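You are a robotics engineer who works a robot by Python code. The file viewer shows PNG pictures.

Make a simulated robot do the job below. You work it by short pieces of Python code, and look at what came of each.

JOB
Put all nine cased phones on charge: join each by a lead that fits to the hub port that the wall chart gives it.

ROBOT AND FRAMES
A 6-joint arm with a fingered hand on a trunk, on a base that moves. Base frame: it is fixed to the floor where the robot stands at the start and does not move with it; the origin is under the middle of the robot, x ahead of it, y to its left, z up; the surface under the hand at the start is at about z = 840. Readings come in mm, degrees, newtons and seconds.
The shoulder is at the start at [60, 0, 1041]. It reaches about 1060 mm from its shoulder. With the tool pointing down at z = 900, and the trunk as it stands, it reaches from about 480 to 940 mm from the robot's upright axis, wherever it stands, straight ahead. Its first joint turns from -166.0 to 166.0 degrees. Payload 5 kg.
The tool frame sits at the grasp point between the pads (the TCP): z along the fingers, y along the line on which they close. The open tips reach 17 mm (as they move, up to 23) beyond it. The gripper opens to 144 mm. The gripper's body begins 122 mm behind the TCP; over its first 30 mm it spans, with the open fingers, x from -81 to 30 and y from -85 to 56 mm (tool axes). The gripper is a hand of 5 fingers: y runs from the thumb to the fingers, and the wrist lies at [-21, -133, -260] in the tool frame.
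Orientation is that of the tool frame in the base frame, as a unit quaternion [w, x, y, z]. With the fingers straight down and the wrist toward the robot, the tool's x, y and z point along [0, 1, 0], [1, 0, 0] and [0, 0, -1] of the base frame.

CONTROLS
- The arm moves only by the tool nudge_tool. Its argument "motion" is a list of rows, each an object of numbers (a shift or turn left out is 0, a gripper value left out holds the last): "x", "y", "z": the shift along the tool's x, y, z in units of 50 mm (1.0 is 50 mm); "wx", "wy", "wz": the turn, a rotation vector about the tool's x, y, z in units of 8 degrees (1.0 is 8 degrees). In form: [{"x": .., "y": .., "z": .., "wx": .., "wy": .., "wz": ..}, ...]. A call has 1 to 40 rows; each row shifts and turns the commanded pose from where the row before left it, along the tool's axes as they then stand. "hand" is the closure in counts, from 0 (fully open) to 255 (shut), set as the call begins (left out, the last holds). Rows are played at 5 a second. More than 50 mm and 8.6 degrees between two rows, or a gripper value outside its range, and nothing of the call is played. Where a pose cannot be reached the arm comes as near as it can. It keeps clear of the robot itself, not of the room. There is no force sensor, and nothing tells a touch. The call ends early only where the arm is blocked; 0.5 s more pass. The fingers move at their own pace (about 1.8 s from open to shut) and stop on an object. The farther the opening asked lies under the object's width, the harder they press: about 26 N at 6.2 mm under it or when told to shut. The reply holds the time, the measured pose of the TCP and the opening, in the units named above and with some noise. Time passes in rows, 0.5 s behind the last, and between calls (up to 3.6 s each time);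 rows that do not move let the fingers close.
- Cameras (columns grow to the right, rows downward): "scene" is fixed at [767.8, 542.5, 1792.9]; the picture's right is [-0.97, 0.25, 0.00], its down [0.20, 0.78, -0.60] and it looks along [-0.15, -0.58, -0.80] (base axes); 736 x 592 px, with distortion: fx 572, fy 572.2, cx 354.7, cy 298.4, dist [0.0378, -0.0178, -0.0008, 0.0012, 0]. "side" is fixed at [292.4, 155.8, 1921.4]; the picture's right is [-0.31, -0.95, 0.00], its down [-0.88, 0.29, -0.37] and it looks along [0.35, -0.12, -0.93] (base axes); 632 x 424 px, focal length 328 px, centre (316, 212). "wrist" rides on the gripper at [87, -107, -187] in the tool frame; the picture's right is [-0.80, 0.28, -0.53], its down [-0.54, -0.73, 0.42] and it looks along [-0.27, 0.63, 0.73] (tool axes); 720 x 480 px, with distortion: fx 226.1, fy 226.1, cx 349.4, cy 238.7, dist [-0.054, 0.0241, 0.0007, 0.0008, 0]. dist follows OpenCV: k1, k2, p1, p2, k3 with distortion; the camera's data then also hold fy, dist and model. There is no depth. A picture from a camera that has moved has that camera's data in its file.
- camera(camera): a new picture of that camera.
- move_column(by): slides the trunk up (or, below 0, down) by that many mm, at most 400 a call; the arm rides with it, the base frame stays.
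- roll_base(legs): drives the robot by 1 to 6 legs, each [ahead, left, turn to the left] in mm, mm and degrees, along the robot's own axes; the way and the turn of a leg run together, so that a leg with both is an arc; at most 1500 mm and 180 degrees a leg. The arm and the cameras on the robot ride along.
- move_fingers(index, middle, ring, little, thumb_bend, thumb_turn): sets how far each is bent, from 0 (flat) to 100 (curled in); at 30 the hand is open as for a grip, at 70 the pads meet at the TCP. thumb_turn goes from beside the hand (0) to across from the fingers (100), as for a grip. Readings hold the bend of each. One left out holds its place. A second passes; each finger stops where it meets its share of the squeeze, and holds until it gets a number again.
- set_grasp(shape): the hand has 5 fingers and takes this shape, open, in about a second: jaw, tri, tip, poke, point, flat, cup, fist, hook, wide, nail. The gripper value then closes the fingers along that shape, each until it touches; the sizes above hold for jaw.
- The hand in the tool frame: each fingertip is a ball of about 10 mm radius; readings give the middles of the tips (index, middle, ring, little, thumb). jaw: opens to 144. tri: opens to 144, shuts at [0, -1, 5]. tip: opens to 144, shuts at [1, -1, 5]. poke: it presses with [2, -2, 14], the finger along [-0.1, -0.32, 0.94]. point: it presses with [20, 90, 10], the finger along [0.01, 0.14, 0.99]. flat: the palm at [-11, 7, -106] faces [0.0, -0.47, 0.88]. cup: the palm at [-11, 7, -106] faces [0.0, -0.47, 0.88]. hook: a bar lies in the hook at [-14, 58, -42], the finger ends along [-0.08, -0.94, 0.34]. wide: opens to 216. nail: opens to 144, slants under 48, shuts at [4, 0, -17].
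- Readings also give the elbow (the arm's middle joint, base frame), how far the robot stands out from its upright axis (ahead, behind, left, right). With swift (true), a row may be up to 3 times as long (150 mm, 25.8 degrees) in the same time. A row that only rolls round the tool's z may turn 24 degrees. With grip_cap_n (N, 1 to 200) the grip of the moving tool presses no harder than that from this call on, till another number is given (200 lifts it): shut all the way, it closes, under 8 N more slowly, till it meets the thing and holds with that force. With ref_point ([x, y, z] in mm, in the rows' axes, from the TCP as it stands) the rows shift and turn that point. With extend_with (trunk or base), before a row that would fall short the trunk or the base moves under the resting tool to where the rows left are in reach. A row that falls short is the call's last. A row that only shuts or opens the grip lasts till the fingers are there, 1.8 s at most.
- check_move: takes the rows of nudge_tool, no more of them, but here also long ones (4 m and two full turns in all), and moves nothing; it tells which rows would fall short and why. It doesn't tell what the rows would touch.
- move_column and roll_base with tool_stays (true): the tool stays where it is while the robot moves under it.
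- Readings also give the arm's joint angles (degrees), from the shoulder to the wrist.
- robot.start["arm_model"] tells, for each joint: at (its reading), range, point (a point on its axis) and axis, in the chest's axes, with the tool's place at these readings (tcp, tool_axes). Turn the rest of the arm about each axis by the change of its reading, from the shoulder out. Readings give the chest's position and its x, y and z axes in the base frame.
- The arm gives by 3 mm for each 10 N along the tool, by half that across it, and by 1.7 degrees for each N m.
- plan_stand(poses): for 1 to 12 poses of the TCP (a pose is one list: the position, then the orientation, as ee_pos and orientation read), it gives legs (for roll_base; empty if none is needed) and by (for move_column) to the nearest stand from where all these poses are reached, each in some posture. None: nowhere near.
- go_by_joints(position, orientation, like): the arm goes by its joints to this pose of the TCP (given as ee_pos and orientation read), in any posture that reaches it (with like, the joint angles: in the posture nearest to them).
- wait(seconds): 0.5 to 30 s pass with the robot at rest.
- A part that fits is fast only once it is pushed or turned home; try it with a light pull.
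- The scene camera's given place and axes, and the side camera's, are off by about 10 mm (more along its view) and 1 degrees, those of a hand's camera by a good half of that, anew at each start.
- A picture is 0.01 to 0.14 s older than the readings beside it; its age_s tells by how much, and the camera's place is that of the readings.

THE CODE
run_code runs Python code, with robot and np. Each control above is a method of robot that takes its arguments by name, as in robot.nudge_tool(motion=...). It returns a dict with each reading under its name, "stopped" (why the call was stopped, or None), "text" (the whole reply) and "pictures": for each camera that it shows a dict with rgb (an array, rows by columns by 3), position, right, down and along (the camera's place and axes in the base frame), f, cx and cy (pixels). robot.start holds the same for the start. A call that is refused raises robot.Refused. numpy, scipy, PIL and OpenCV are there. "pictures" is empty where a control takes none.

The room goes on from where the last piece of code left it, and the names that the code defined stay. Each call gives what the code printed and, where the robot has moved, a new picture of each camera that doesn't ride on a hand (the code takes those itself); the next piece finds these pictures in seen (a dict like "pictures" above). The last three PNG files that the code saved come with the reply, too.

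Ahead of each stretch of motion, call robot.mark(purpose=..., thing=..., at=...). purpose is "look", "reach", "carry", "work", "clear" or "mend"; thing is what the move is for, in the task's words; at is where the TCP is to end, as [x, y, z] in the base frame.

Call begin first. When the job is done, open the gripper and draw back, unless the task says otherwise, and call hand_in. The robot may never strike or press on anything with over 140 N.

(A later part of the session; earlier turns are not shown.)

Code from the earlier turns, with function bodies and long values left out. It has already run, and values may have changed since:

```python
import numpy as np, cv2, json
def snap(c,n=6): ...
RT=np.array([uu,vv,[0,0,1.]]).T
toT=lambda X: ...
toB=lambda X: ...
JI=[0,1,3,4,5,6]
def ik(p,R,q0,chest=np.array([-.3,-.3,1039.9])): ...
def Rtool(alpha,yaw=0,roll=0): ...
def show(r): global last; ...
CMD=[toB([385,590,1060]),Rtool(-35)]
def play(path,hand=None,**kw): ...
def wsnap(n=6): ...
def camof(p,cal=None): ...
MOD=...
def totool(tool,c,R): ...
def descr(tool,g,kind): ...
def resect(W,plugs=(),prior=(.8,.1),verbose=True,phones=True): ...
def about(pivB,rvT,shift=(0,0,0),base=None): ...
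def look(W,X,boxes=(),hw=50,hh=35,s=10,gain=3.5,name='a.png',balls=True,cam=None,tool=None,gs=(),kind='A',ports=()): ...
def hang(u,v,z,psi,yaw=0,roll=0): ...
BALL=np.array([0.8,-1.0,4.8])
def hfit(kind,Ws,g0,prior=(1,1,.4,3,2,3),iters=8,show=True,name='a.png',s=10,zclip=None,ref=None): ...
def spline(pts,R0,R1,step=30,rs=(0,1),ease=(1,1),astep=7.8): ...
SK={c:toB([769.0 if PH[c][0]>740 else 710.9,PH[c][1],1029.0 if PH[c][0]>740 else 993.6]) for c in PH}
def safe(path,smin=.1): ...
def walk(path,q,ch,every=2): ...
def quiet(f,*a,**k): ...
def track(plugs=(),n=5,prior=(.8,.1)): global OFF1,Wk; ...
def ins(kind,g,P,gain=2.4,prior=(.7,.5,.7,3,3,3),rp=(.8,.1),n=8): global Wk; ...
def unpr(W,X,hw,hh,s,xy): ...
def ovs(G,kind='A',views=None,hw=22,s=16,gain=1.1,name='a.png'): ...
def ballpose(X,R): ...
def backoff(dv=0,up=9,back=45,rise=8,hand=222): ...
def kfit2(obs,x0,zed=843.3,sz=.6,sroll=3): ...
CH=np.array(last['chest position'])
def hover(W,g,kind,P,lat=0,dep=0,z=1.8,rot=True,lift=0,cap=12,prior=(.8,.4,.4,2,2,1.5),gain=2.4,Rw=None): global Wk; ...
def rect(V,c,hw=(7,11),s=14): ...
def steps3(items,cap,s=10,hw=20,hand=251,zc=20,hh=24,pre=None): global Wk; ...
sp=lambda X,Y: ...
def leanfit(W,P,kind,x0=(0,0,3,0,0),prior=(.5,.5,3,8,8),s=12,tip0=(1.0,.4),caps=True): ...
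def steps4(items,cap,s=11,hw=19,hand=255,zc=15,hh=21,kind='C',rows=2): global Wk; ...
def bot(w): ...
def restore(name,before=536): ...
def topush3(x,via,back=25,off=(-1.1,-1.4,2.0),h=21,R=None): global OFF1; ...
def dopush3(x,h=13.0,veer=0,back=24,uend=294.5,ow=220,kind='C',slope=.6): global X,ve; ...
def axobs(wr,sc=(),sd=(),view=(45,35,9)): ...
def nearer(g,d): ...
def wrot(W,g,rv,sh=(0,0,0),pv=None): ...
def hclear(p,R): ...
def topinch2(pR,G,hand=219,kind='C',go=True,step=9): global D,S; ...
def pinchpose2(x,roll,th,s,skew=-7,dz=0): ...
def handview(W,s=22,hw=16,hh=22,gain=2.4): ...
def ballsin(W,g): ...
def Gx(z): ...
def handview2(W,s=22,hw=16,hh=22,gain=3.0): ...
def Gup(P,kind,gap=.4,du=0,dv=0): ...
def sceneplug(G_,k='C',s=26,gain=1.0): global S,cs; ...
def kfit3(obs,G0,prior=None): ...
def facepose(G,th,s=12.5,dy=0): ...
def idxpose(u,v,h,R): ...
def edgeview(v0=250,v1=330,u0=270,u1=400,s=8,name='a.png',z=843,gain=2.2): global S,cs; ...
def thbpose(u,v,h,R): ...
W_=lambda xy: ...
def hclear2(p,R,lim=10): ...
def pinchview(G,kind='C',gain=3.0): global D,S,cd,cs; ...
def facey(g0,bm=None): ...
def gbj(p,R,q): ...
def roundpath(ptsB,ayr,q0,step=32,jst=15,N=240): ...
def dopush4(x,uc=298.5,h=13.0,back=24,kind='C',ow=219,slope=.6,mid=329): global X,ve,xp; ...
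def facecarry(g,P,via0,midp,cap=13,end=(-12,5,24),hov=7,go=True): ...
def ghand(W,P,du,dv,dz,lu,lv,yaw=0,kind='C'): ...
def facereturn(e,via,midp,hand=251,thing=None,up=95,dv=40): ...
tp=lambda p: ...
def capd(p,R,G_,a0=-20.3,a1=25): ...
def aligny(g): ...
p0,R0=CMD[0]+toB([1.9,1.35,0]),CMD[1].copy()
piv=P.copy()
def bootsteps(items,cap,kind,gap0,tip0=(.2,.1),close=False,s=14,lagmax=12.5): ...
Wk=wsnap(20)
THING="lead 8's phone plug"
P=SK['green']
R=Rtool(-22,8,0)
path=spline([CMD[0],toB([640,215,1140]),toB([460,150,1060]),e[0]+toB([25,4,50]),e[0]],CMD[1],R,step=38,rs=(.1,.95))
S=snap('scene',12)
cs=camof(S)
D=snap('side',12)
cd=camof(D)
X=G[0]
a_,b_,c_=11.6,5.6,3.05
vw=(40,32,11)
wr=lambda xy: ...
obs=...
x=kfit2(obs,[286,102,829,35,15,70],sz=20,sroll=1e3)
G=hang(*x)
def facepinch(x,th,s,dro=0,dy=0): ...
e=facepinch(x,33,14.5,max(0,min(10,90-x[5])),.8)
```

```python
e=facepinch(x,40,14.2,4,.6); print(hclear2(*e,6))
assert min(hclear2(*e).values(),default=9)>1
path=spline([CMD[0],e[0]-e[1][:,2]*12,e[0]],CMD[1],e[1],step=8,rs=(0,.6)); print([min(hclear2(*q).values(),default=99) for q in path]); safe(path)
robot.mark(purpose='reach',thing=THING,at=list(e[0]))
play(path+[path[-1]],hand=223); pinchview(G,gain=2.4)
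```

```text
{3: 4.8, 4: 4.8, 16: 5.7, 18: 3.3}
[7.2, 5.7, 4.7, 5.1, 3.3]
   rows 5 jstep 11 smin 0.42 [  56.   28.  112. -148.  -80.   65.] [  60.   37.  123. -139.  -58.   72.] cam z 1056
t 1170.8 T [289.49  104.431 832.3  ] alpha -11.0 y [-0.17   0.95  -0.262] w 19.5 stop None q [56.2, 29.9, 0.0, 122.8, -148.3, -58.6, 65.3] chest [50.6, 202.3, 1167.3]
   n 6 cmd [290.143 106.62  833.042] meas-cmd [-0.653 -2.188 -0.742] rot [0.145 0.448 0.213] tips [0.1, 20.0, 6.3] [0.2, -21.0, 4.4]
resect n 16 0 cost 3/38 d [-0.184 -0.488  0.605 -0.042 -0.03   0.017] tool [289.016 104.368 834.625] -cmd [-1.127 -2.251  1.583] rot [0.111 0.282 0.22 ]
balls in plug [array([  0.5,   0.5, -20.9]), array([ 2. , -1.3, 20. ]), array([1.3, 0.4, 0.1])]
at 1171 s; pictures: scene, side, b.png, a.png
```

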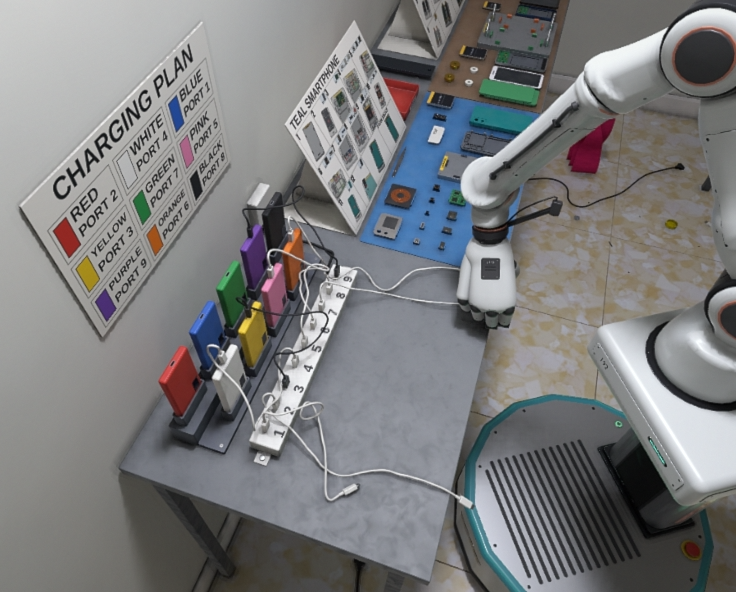

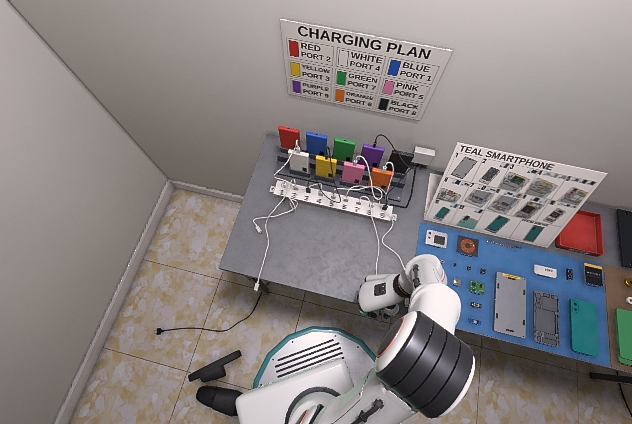

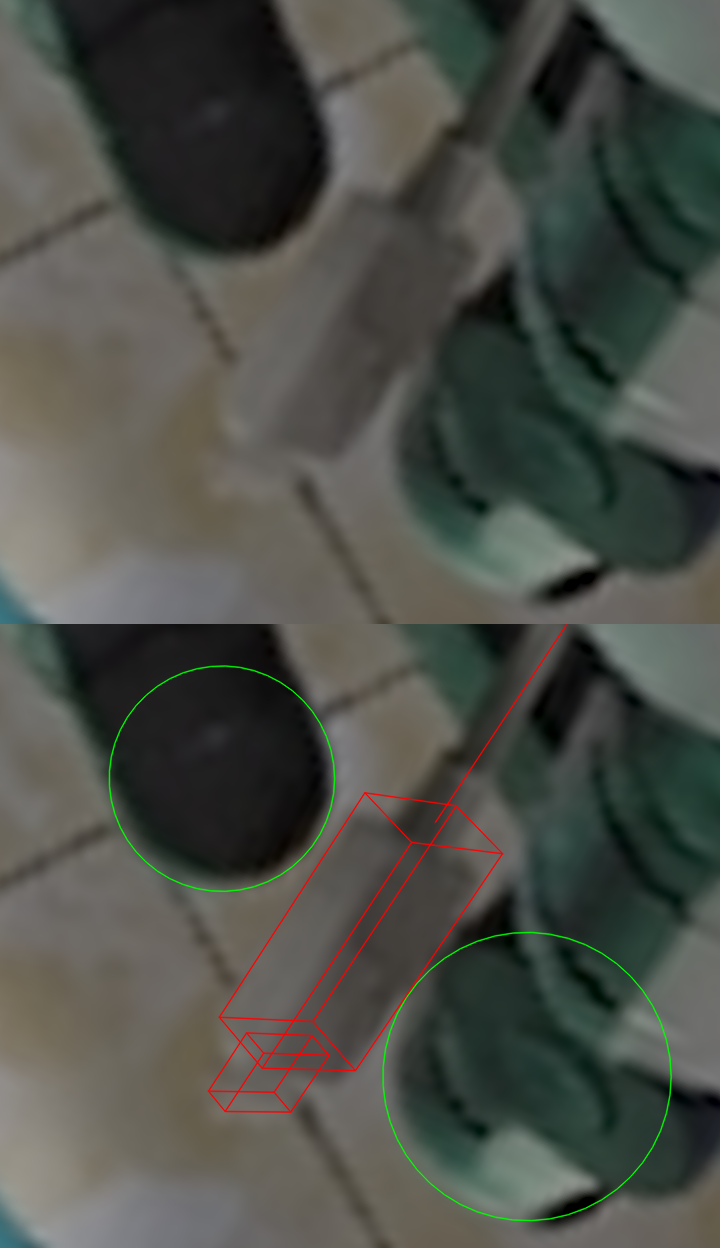

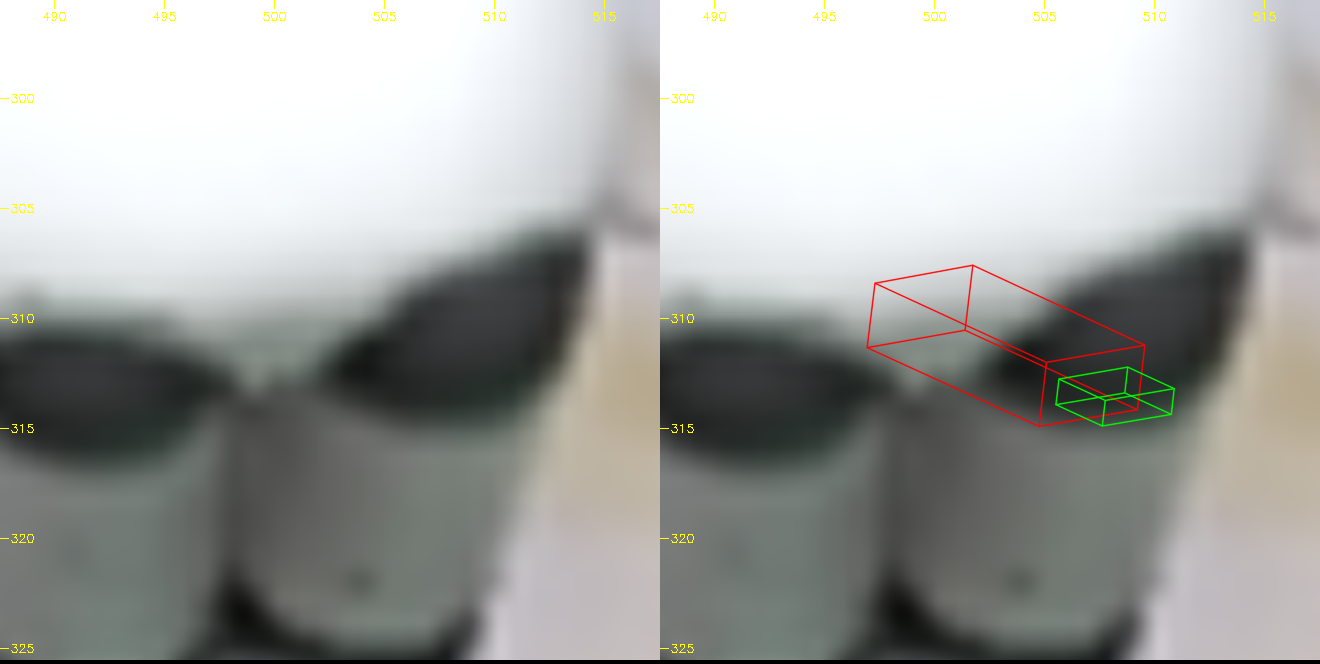

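```python
import datetime,inspect,linecache
robot.mark(purpose='reach',thing=THING,at=list(CMD[0]))
play([CMD]*4,hand=255,grip_cap_n=12)
Wk=wsnap(10); resect(Wk)
ft=np.array(Wk['read']['fingertips']); print(ft[0],ft[4],np.linalg.norm(ft[0]-ft[4]),last['gripper_width'])
g00=totool(Wk['tool'],*G)
g=hfit('C',[Wk],facey(g00),prior=(1.2,1.2,.5,2,3,4))
descr(Wk['tool'],g,'C')
```

```text
t 1172.9 T [289.52 104.57 832.5 ] alpha -10.8 y [-0.172  0.95  -0.261] w 3.0 stop None q [56.2, 29.8, 0.0, 122.8, -148.2, -58.6, 65.2] chest [50.6, 202.4, 1167.3]
   n 4 cmd [290.143 106.62  833.042] meas-cmd [-0.624 -2.05  -0.542] rot [0.249 0.249 0.372] tips [2.5, 9.9, 5.8] [-0.2, -12.3, 4.4]
resect n 16 0 cost 3/38 d [-0.122 -0.249  0.371 -0.039 -0.032  0.026] tool [289.093 104.271 834.911] -cmd [-1.05  -2.349  1.868] rot [0.137 0.267 0.248]
[2.5 9.9 5.8] [ -0.2 -12.3   4.4] 22.407364860688105 3.0
hfit d [-0.001 -0.858  0.21   0.177 -0.501 -0.722] cost 0.70 tip [12.611 -0.75  20.815] balls [ -0.5   2.  -10.8] [ 2.5  1.  11.4]
   centre [287.393 101.337 828.87 ] tip [273.265  96.06  818.33 ] axis [76.8 28.7 57.3] wide [-61.9  10.1  77.9]
at 1173 s; pictures: scene, side, a.png
```

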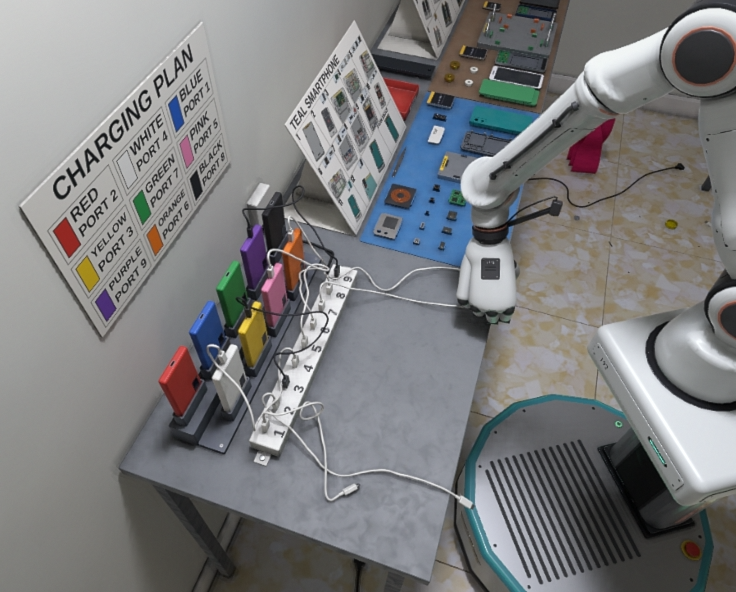

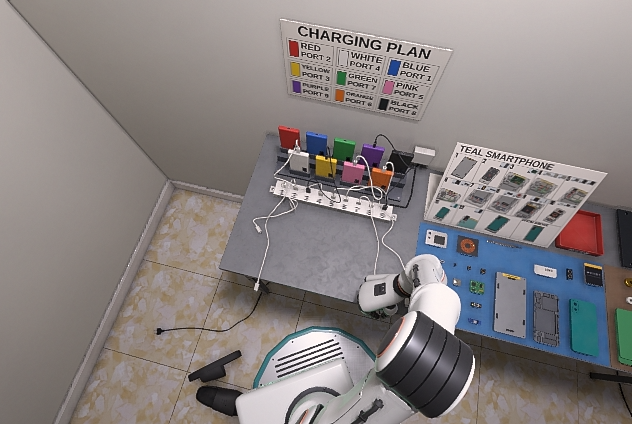

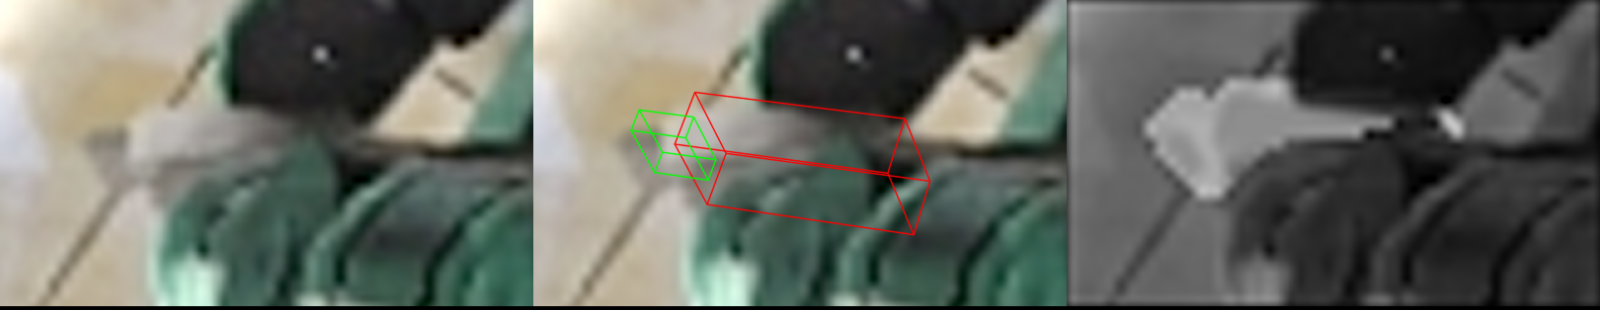

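```python
print(MOD['C'] if not isinstance(MOD['C'],dict) else {k:(v if np.size(v)<12 else '...') for k,v in MOD['C'].items()})
print(BALL)
c=Wk['tool'][0]+Wk['tool'][1]@g[0]
look(Wk,c,hw=34,hh=26,s=14,gain=1.8,gs=[g],tool=Wk['tool'],cam=Wk['camr'],name='b.png',kind='C')
```

```text
[11.9   6.    3.25  1.    6.5   4.2   1.3   1.    2.3   7.  ]
[ 0.8 -1.   4.8]
at 1173 s; pictures: b.png
```

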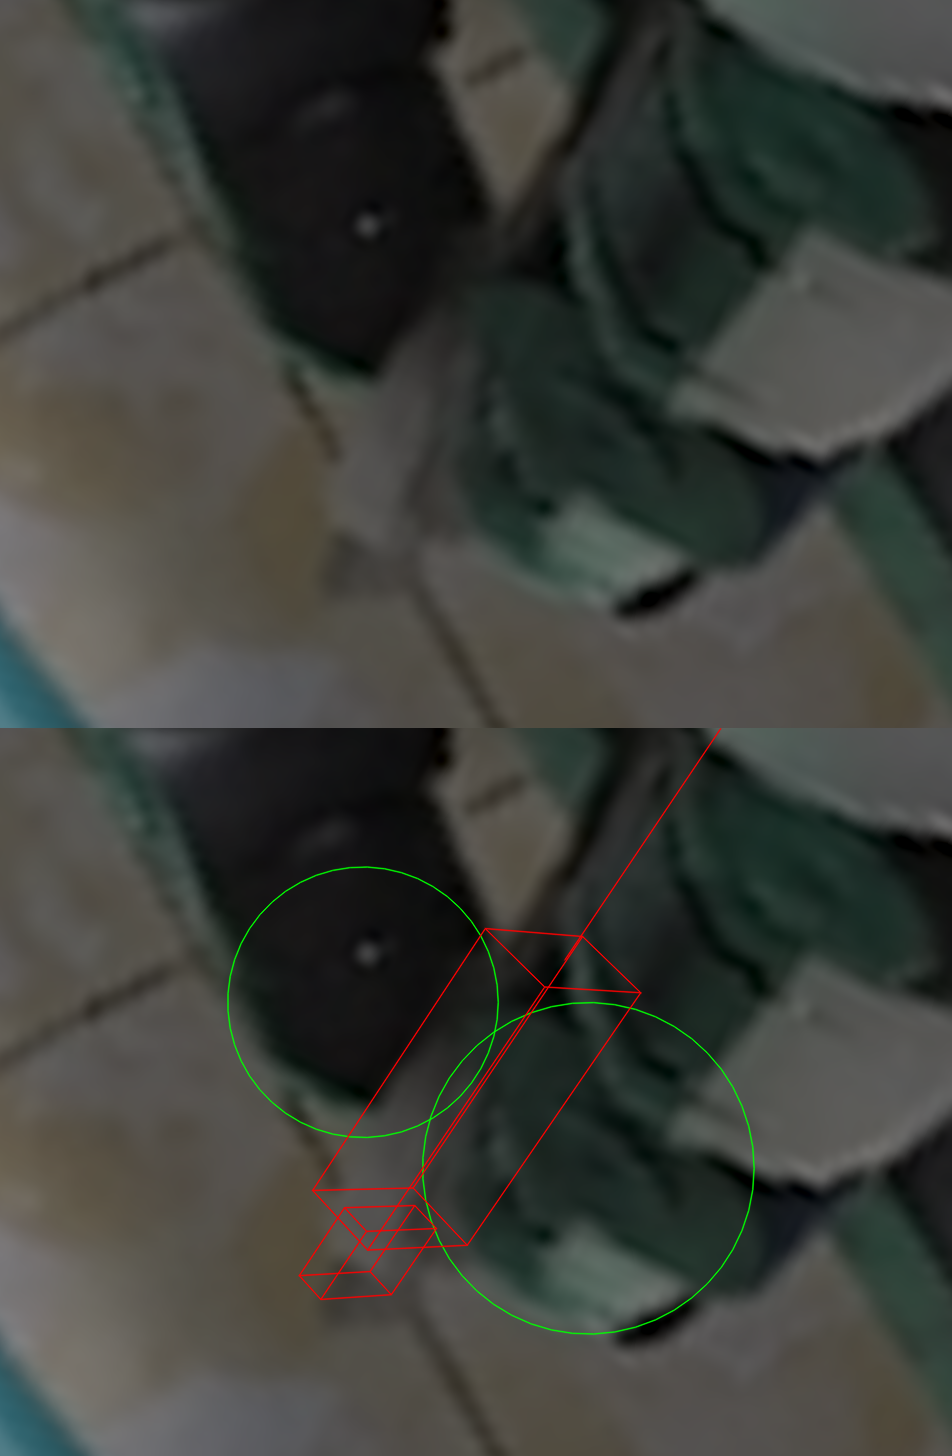

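```python
g1=(g[0]-g[1][:,0]*1.5,g[1])
g=hfit('C',[Wk],g1,prior=(1.5,1.2,.6,4,5,5),iters=12)
descr(Wk['tool'],g,'C')
print(toT(P))
Rw=facecarry(g,P,via0=(400,200,985),midp=(560,300,1130),go=False)
```

```text
hfit d [-0.421 -0.498  0.345  0.215  3.366  0.596] cost 0.59 tip [13.319 -2.156 22.712] balls [  2.1   2.5 -11.1] [ 3.8  1.5 11.3]
   centre [286.283 100.407 827.47 ] tip [272.478  94.09  817.074] axis [75.  34.3 56.5] wide [-62.6   9.5  77.4]
[ 769.     336.952 1029.   ]
  min {'slab': 8, 'leg': 408, 'slip': 885, 'hub': 202, 'ph': 214, 'wall': 361, 'ph2': 263, 'cords': 209, 'base': 535, 'floor': 848}
(40, -50, 22) 24 0.127 [  10.  -11.   61. -114.  -75. -124.] [ 56.  47. 142. 140. -24.  76.] [  10.   47.   61.  140.  -67. -124.]
  min {'slab': 8, 'leg': 375, 'slip': 885, 'hub': 202, 'ph': 46, 'wall': 16, 'ph2': 16, 'cords': 132, 'base': 535, 'floor': 848}
   rows 36 jstep 15 smin 0.13 [  10.  -11.   59. -148.  -75. -124.] [ 60.  50. 142. 140. -24.  76.] cam z 1070
at 1173 s; pictures: a.png
```

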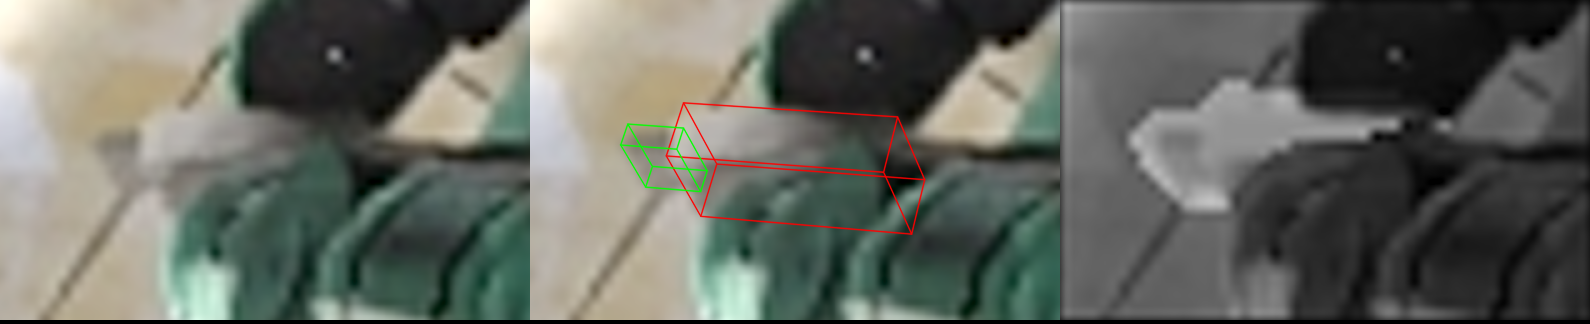

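```python
RwF=facecarry(g,P,via0=(400,200,985),midp=(560,300,1130),hov=8)
g=ins('C',g,P,prior=(1.2,1,.7,4,4,4))
ft=np.array(Wk['read']['fingertips']); print(ft[0],ft[4],np.linalg.norm(ft[0]-ft[4]))
```

```text
min {'slab': 8, 'leg': 408, 'slip': 885, 'hub': 202, 'ph': 214, 'wall': 361, 'ph2': 263, 'cords': 209, 'base': 535, 'floor': 848}
(40, -50, 22) 24 0.127 [  10.  -11.   61. -114.  -75. -124.] [ 56.  47. 142. 140. -24.  76.] [  10.   47.   61.  140.  -68. -124.]
  min {'slab': 8, 'leg': 376, 'slip': 885, 'hub': 202, 'ph': 47, 'wall': 16, 'ph2': 17, 'cords': 133, 'base': 535, 'floor': 848}
   rows 36 jstep 15 smin 0.13 [  10.  -11.   59. -148.  -75. -124.] [ 60.  50. 142. 140. -24.  76.] cam z 1070
t 1181.2 T [ 770.934  340.371 1063.3  ] alpha 2.3 y [ 0.999 -0.006  0.046] w 4.2 stop None q [10.6, 49.7, 0.0, 59.2, 138.9, -66.0, -124.0] chest [52.1, 202.7, 1168.9]
   n 37 cmd [ 770.988  341.817 1061.339] meas-cmd [-0.053 -1.446  1.961] rot [0.059 0.25  0.048] tips [1.6, 10.3, 5.8] [2.4, -12.5, 3.9]
resect n 4 8 cost 88/238 d [ 0.158 -0.167 -0.049  0.024  0.048  0.032] tool [ 769.51   341.675 1064.326] -cmd [-1.478 -0.142  2.988] rot [0.099 0.262 0.125]
hfit d [ 0.107  1.499 -0.744 -1.352 -2.268 -2.293] cost 1.85 tip [14.993 -0.687 21.227] balls [  2.1   0.6 -10.8] [ 2.8  2.1 12.1]
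   centre [ 769.338  338.822 1056.791] tip [ 769.989  339.583 1038.418] axis [-3.5 -4.1 99.9] wide [ 2.1 99.9  4.2]
   tip-target [0.99 2.63 9.42]
[ 1.6 10.3  5.8] [  2.4 -12.5   3.9] 22.893012034243114
at 1181 s; pictures: scene, side, a.png, b.png
```

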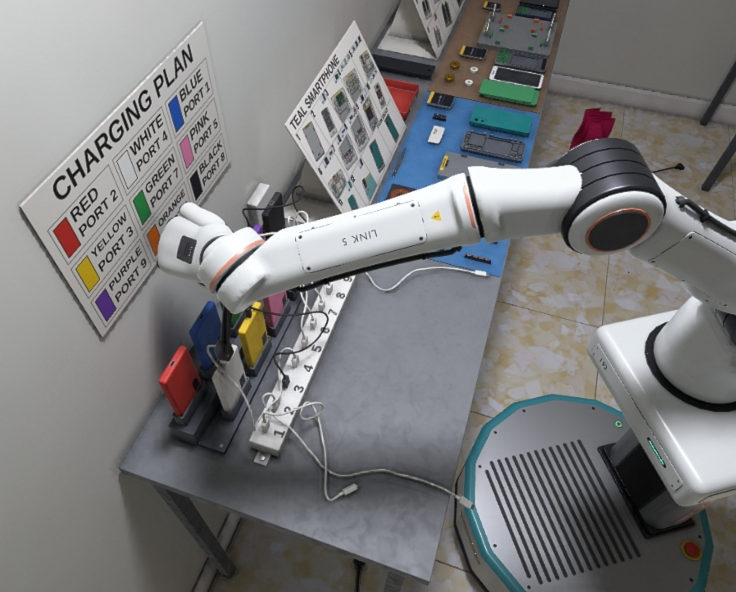

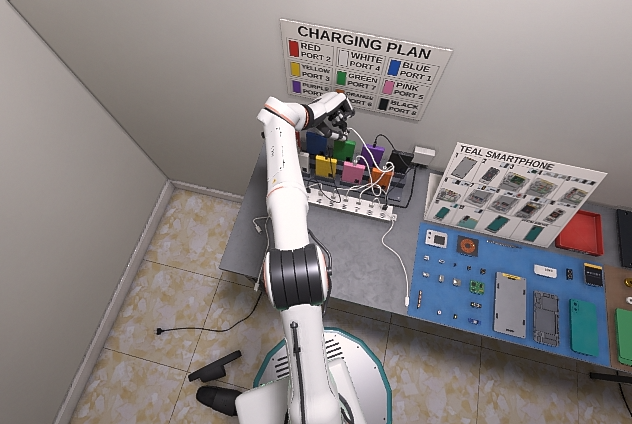

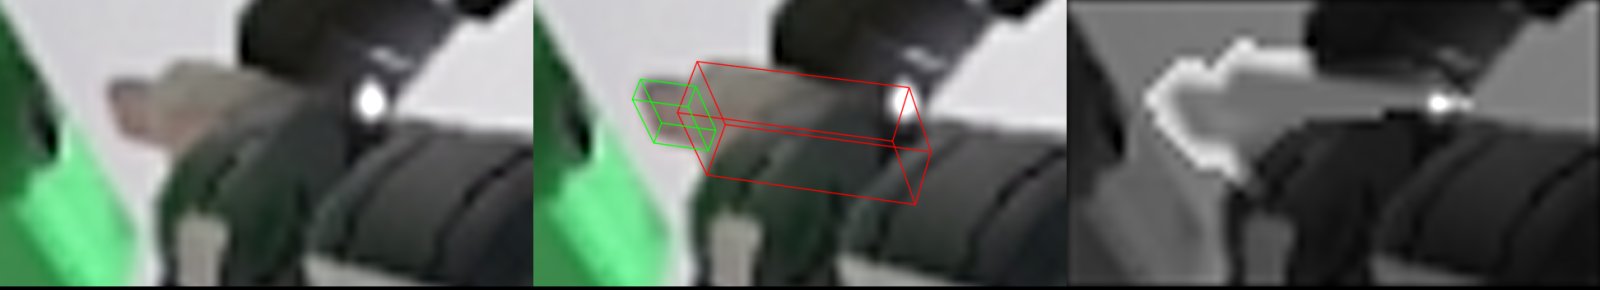

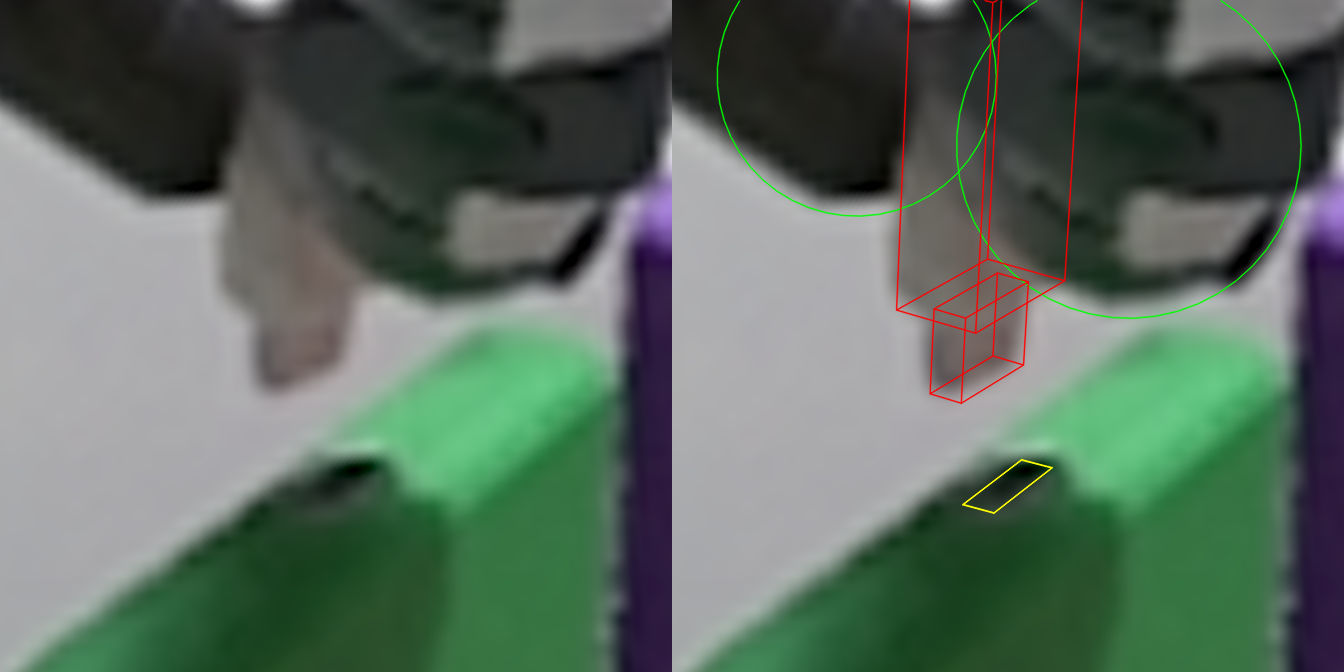

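```python
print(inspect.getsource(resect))
g=hover(Wk,g,'C',P,z=2.3,cap=13,Rw=RwF,prior=(.5,.3,.3,1,1.5,1.5))
```

```text
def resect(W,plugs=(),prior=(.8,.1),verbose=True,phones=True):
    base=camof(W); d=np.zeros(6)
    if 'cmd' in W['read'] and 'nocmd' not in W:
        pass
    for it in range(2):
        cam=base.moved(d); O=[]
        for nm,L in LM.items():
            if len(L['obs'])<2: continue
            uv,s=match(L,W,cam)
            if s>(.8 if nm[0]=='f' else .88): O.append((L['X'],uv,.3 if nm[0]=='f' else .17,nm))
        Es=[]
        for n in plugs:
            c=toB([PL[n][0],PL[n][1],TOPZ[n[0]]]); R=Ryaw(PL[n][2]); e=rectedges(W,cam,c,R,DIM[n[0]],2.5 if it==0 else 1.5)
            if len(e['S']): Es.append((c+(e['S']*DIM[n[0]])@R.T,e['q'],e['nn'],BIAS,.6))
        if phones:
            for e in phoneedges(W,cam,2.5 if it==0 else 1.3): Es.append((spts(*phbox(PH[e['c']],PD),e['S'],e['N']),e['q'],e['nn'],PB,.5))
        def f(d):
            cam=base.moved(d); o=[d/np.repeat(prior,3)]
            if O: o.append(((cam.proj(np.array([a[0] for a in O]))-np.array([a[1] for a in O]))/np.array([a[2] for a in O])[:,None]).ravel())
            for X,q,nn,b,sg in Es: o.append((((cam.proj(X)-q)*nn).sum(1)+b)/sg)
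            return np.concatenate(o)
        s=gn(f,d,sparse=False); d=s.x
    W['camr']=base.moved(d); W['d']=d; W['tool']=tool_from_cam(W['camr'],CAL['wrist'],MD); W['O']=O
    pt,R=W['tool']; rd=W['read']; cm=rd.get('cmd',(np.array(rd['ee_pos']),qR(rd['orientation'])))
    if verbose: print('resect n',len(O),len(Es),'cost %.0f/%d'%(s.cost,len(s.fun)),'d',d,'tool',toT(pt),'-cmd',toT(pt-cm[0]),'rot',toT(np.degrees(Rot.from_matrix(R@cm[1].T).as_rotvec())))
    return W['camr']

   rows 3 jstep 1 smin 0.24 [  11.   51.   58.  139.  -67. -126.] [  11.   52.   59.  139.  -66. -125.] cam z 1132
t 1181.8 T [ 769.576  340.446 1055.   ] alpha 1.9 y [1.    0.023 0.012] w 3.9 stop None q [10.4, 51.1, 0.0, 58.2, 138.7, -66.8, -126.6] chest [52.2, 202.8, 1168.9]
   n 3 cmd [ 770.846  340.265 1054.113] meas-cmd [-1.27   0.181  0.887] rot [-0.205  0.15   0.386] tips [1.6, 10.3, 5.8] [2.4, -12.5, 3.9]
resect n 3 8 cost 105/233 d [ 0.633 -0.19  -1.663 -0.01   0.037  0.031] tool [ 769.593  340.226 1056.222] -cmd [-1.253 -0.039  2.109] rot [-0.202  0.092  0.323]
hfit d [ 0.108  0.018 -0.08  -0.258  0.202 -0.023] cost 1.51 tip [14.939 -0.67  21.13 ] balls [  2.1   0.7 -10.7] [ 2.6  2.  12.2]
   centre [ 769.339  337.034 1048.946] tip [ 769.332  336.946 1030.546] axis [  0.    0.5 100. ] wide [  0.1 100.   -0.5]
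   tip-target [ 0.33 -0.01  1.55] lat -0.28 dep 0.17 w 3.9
at 1182 s; pictures: scene, side, a.png
```

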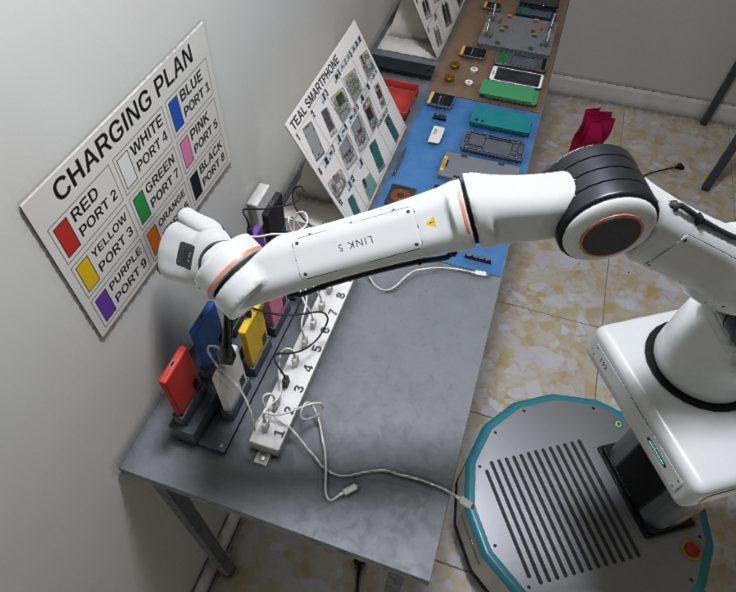

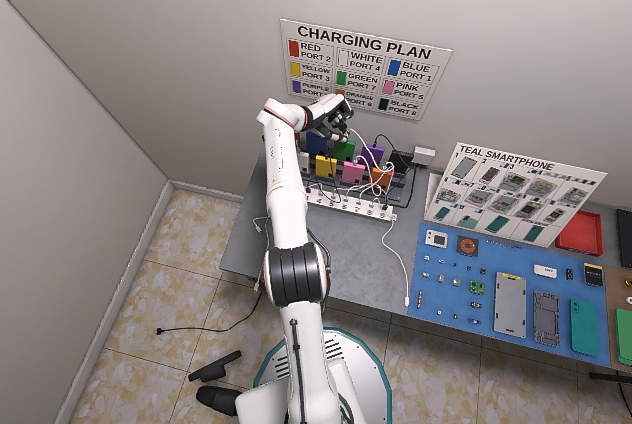

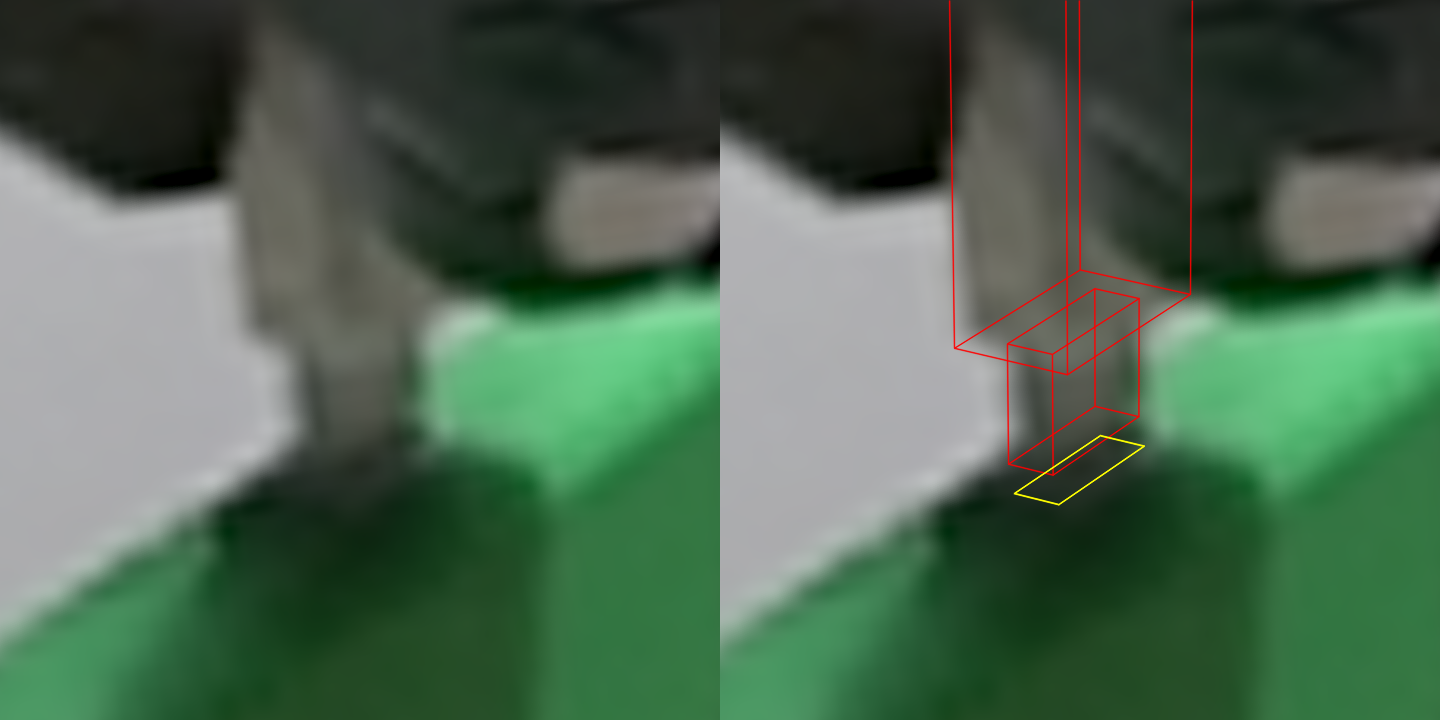

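```python
p0,R0=CMD[0].copy(),CMD[1].copy(); piv=P.copy()
robot.mark(purpose='work',thing=THING,at=list(p0+[0,0,-9]))
steps4([((0,0,-2),(0,0,0)),((0,0,-4),(0,0,0)),((0,0,-6),(0,0,0))],13)
```

```text
(0, 0, -2) (0, 0, 0) t 1182.5 z 1055.0 lag [-1.1 -0.3  2.9] w 3.9 [ 1.6 10.3  5.8] [  2.4 -12.5   3.9] balls [11.2  0.5 20.8] [-11.7   1.9  21.3]
(0, 0, -4) (0, 0, 0) t 1183.0 z 1053.8 lag [-0.6 -0.1  3.7] w 3.9 [ 2.1 10.   6. ] [  1.1 -11.9   3.3] balls [11.4  0.9 19.1] [-10.6   1.5  21.4]
(0, 0, -6) (0, 0, 0) t 1183.5 z 1052.9 lag [-0.9  0.2  4.8] w 3.9 [ 0.9 11.4  6.3] [  1.1 -11.9   3.3] balls [12.5  0.2 18.9] [-10.9   1.9  20.5]
at 1184 s; pictures: scene, side, a.png
```

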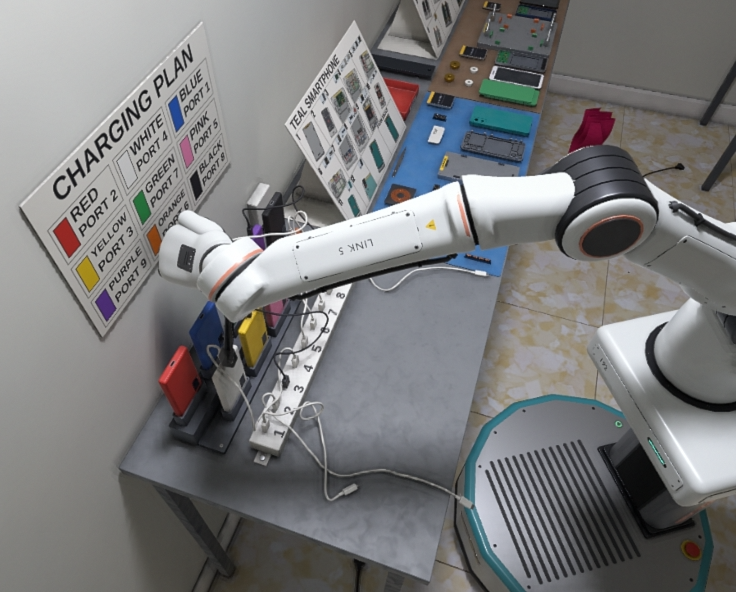

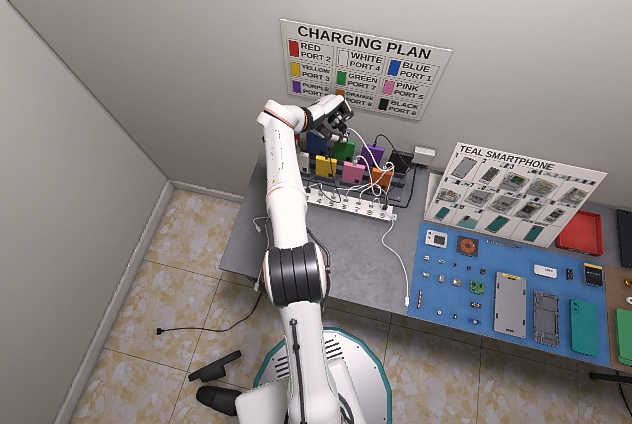

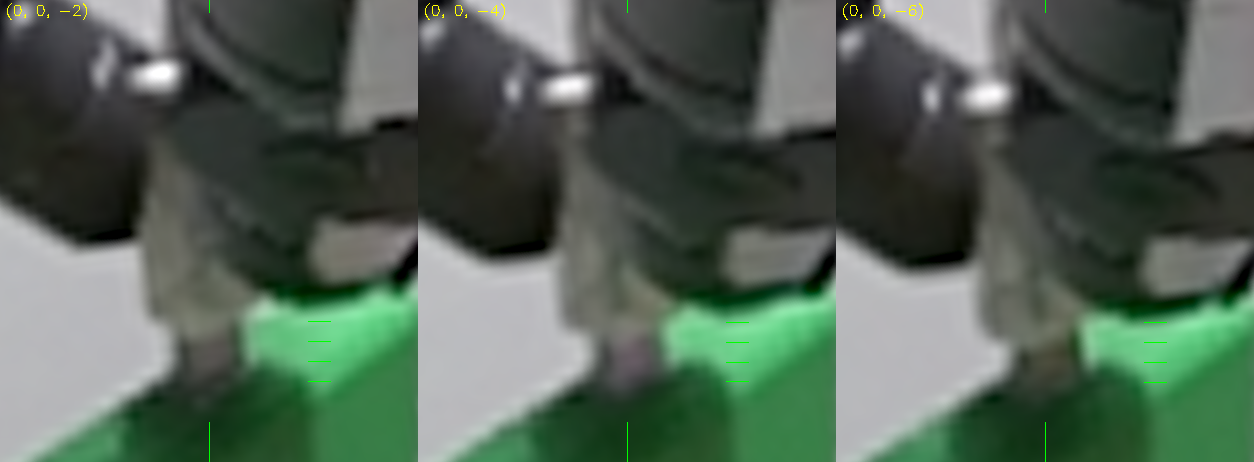

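```python
steps4([((0,0,-8),(0,0,0)),((0,0,-9.5),(0,0,0)),((0,0,-11),(0,0,0))],14)
```

```text
(0, 0, -8) (0, 0, 0) t 1184.0 z 1052.2 lag [-0.7  0.3  6.1] w 3.2 [ 3.  11.   6.2] [  1.1 -11.9   3.3] balls [12.4  1.8 16.8] [-10.6   1.9  19.8]
(0, 0, -9.5) (0, 0, 0) t 1184.7 z 1051.8 lag [-0.   0.5  7.2] w 3.0 [ 3.  11.   6.2] [ -0.3 -10.7   2.6] balls [13.   2.2 16.4] [-8.8  1.6 20.9]
(0, 0, -11) (0, 0, 0) t 1185.3 z 1050.6 lag [0.1 1.1 7.5] w 3.1 [ 2.3 10.8  6.5] [ -0.3 -10.7   2.6] balls [12.9  2.  15.5] [-8.7  2.2 19.7]
at 1185 s; pictures: scene, side, a.png
```

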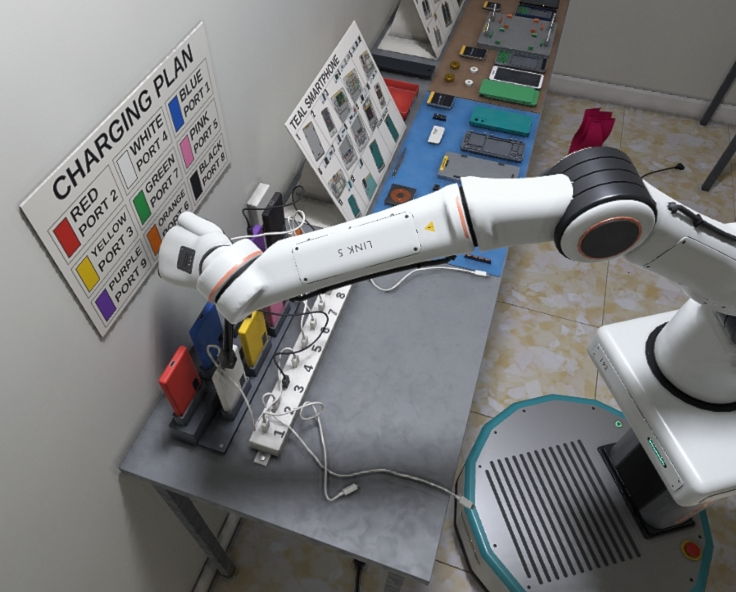

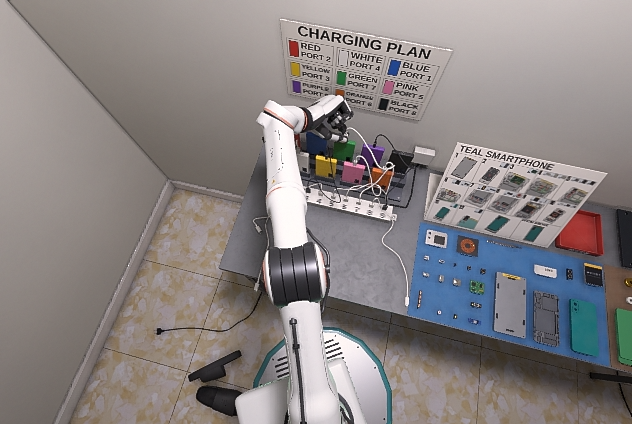

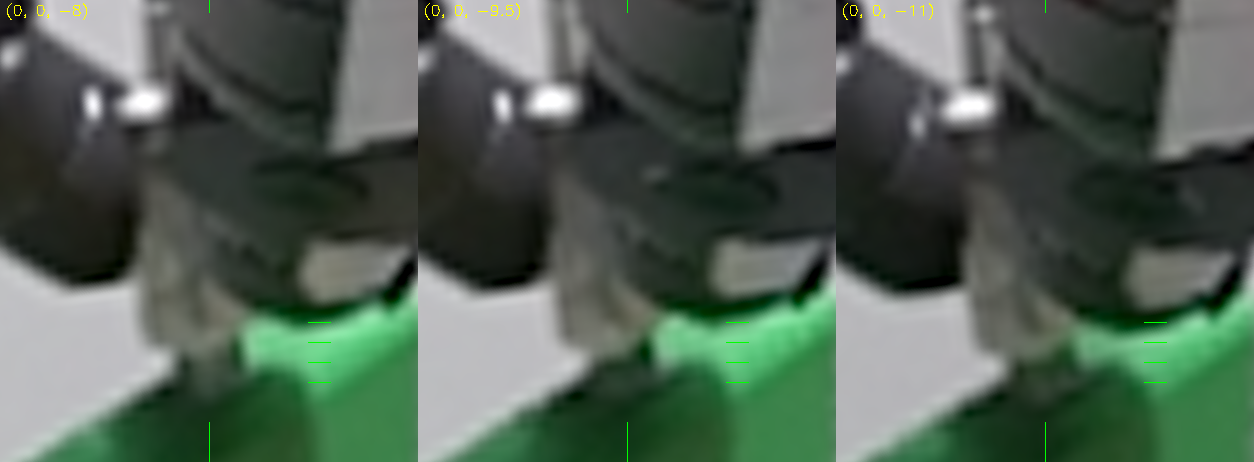

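```python
steps4([((-1.3,-.8,-11.5),(0,0,0)),((-2.2,-1.2,-12.5),(0,0,0)),((-2.6,-1.4,-14),(0,0,0))],14)
```

```text
(-1.3, -0.8, -11.5) (0, 0, 0) t 1185.9 z 1050.1 lag [0.2 1.  7.5] w 3.3 [ 2.3 10.8  6.5] [ -0.3 -10.7   2.6] balls [11.7  1.  15. ] [-9.9  1.3 19.2]
(-2.2, -1.2, -12.5) (0, 0, 0) t 1186.6 z 1050.0 lag [0.8 1.  8.4] w 3.0 [ 2.3 10.8  6.5] [  0.1 -12.5   2.8] balls [11.5  0.7 14.9] [-11.9   1.   18.6]
(-2.6, -1.4, -14) (0, 0, 0) t 1187.1 z 1047.5 lag [0.5 1.5 7.4] w 3.0 [ 2.3 10.8  6.5] [  0.8 -11.6   4. ] balls [10.7  1.  12.4] [-11.7   1.   14.8]
at 1187 s; pictures: scene, side, a.png
```

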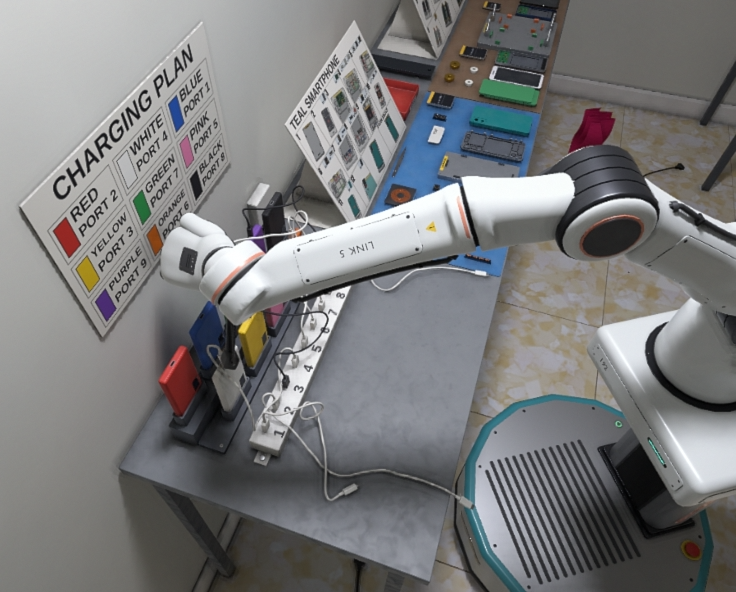

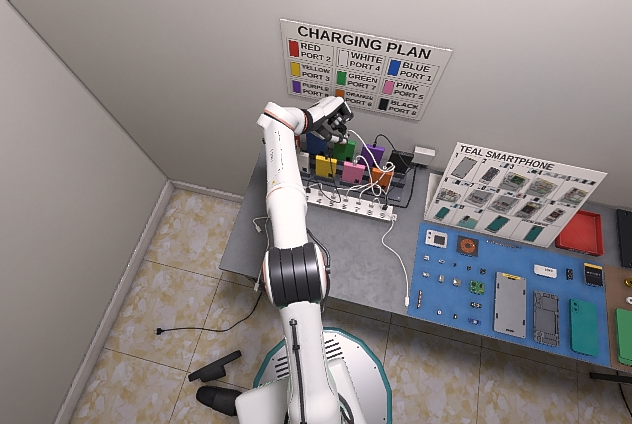

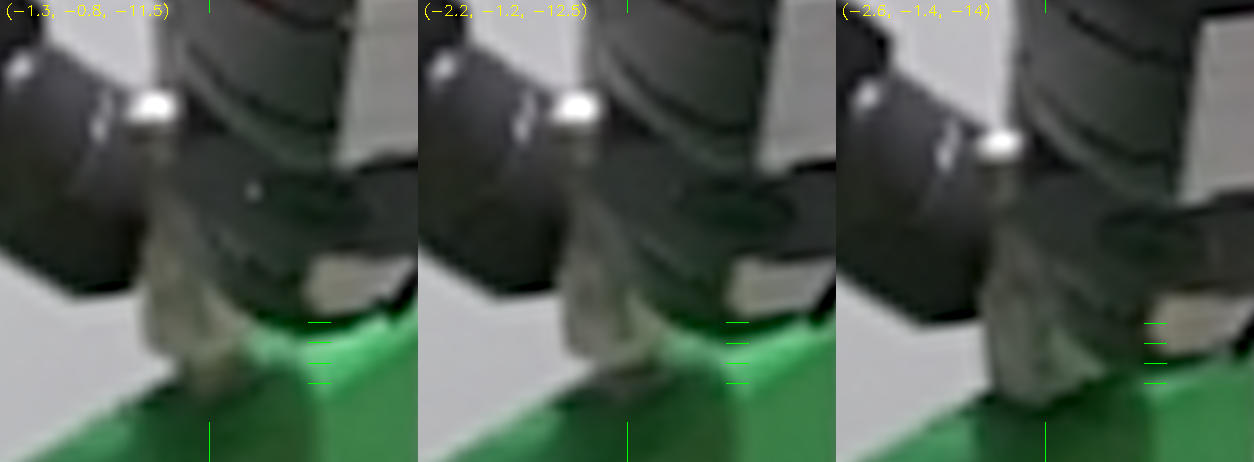

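```python
steps4([((-2.6,-1.4,-15.5),(0,0,0)),((-2.6,-1.4,-17),(0,0,0))],15)
xl=leanfit(Wk,P,'C',x0=(0,0,.5,0,0),tip0=(0,0),prior=(.3,.3,3,2,2))
```

```text
(-2.6, -1.4, -15.5) (0, 0, 0) t 1187.9 z 1047.1 lag [0.5 1.7 8.5] w 2.8 [2.4 9.9 5.7] [  0.8 -11.6   4. ] balls [ 9.8  1.8 12.5] [-11.8   1.2  14.4]
(-2.6, -1.4, -17) (0, 0, 0) t 1188.4 z 1046.8 lag [0.8 1.6 9.7] w 3.2 [2.4 9.9 5.7] [  0.8 -11.6   4. ] balls [10.1  1.7 12.2] [-11.5   1.1  14.1]
tip -0.05 -0.03 gap -0.10 lean u 0.2 v 0.6 cost 0.90
at 1188 s; pictures: scene, side, a.png
```

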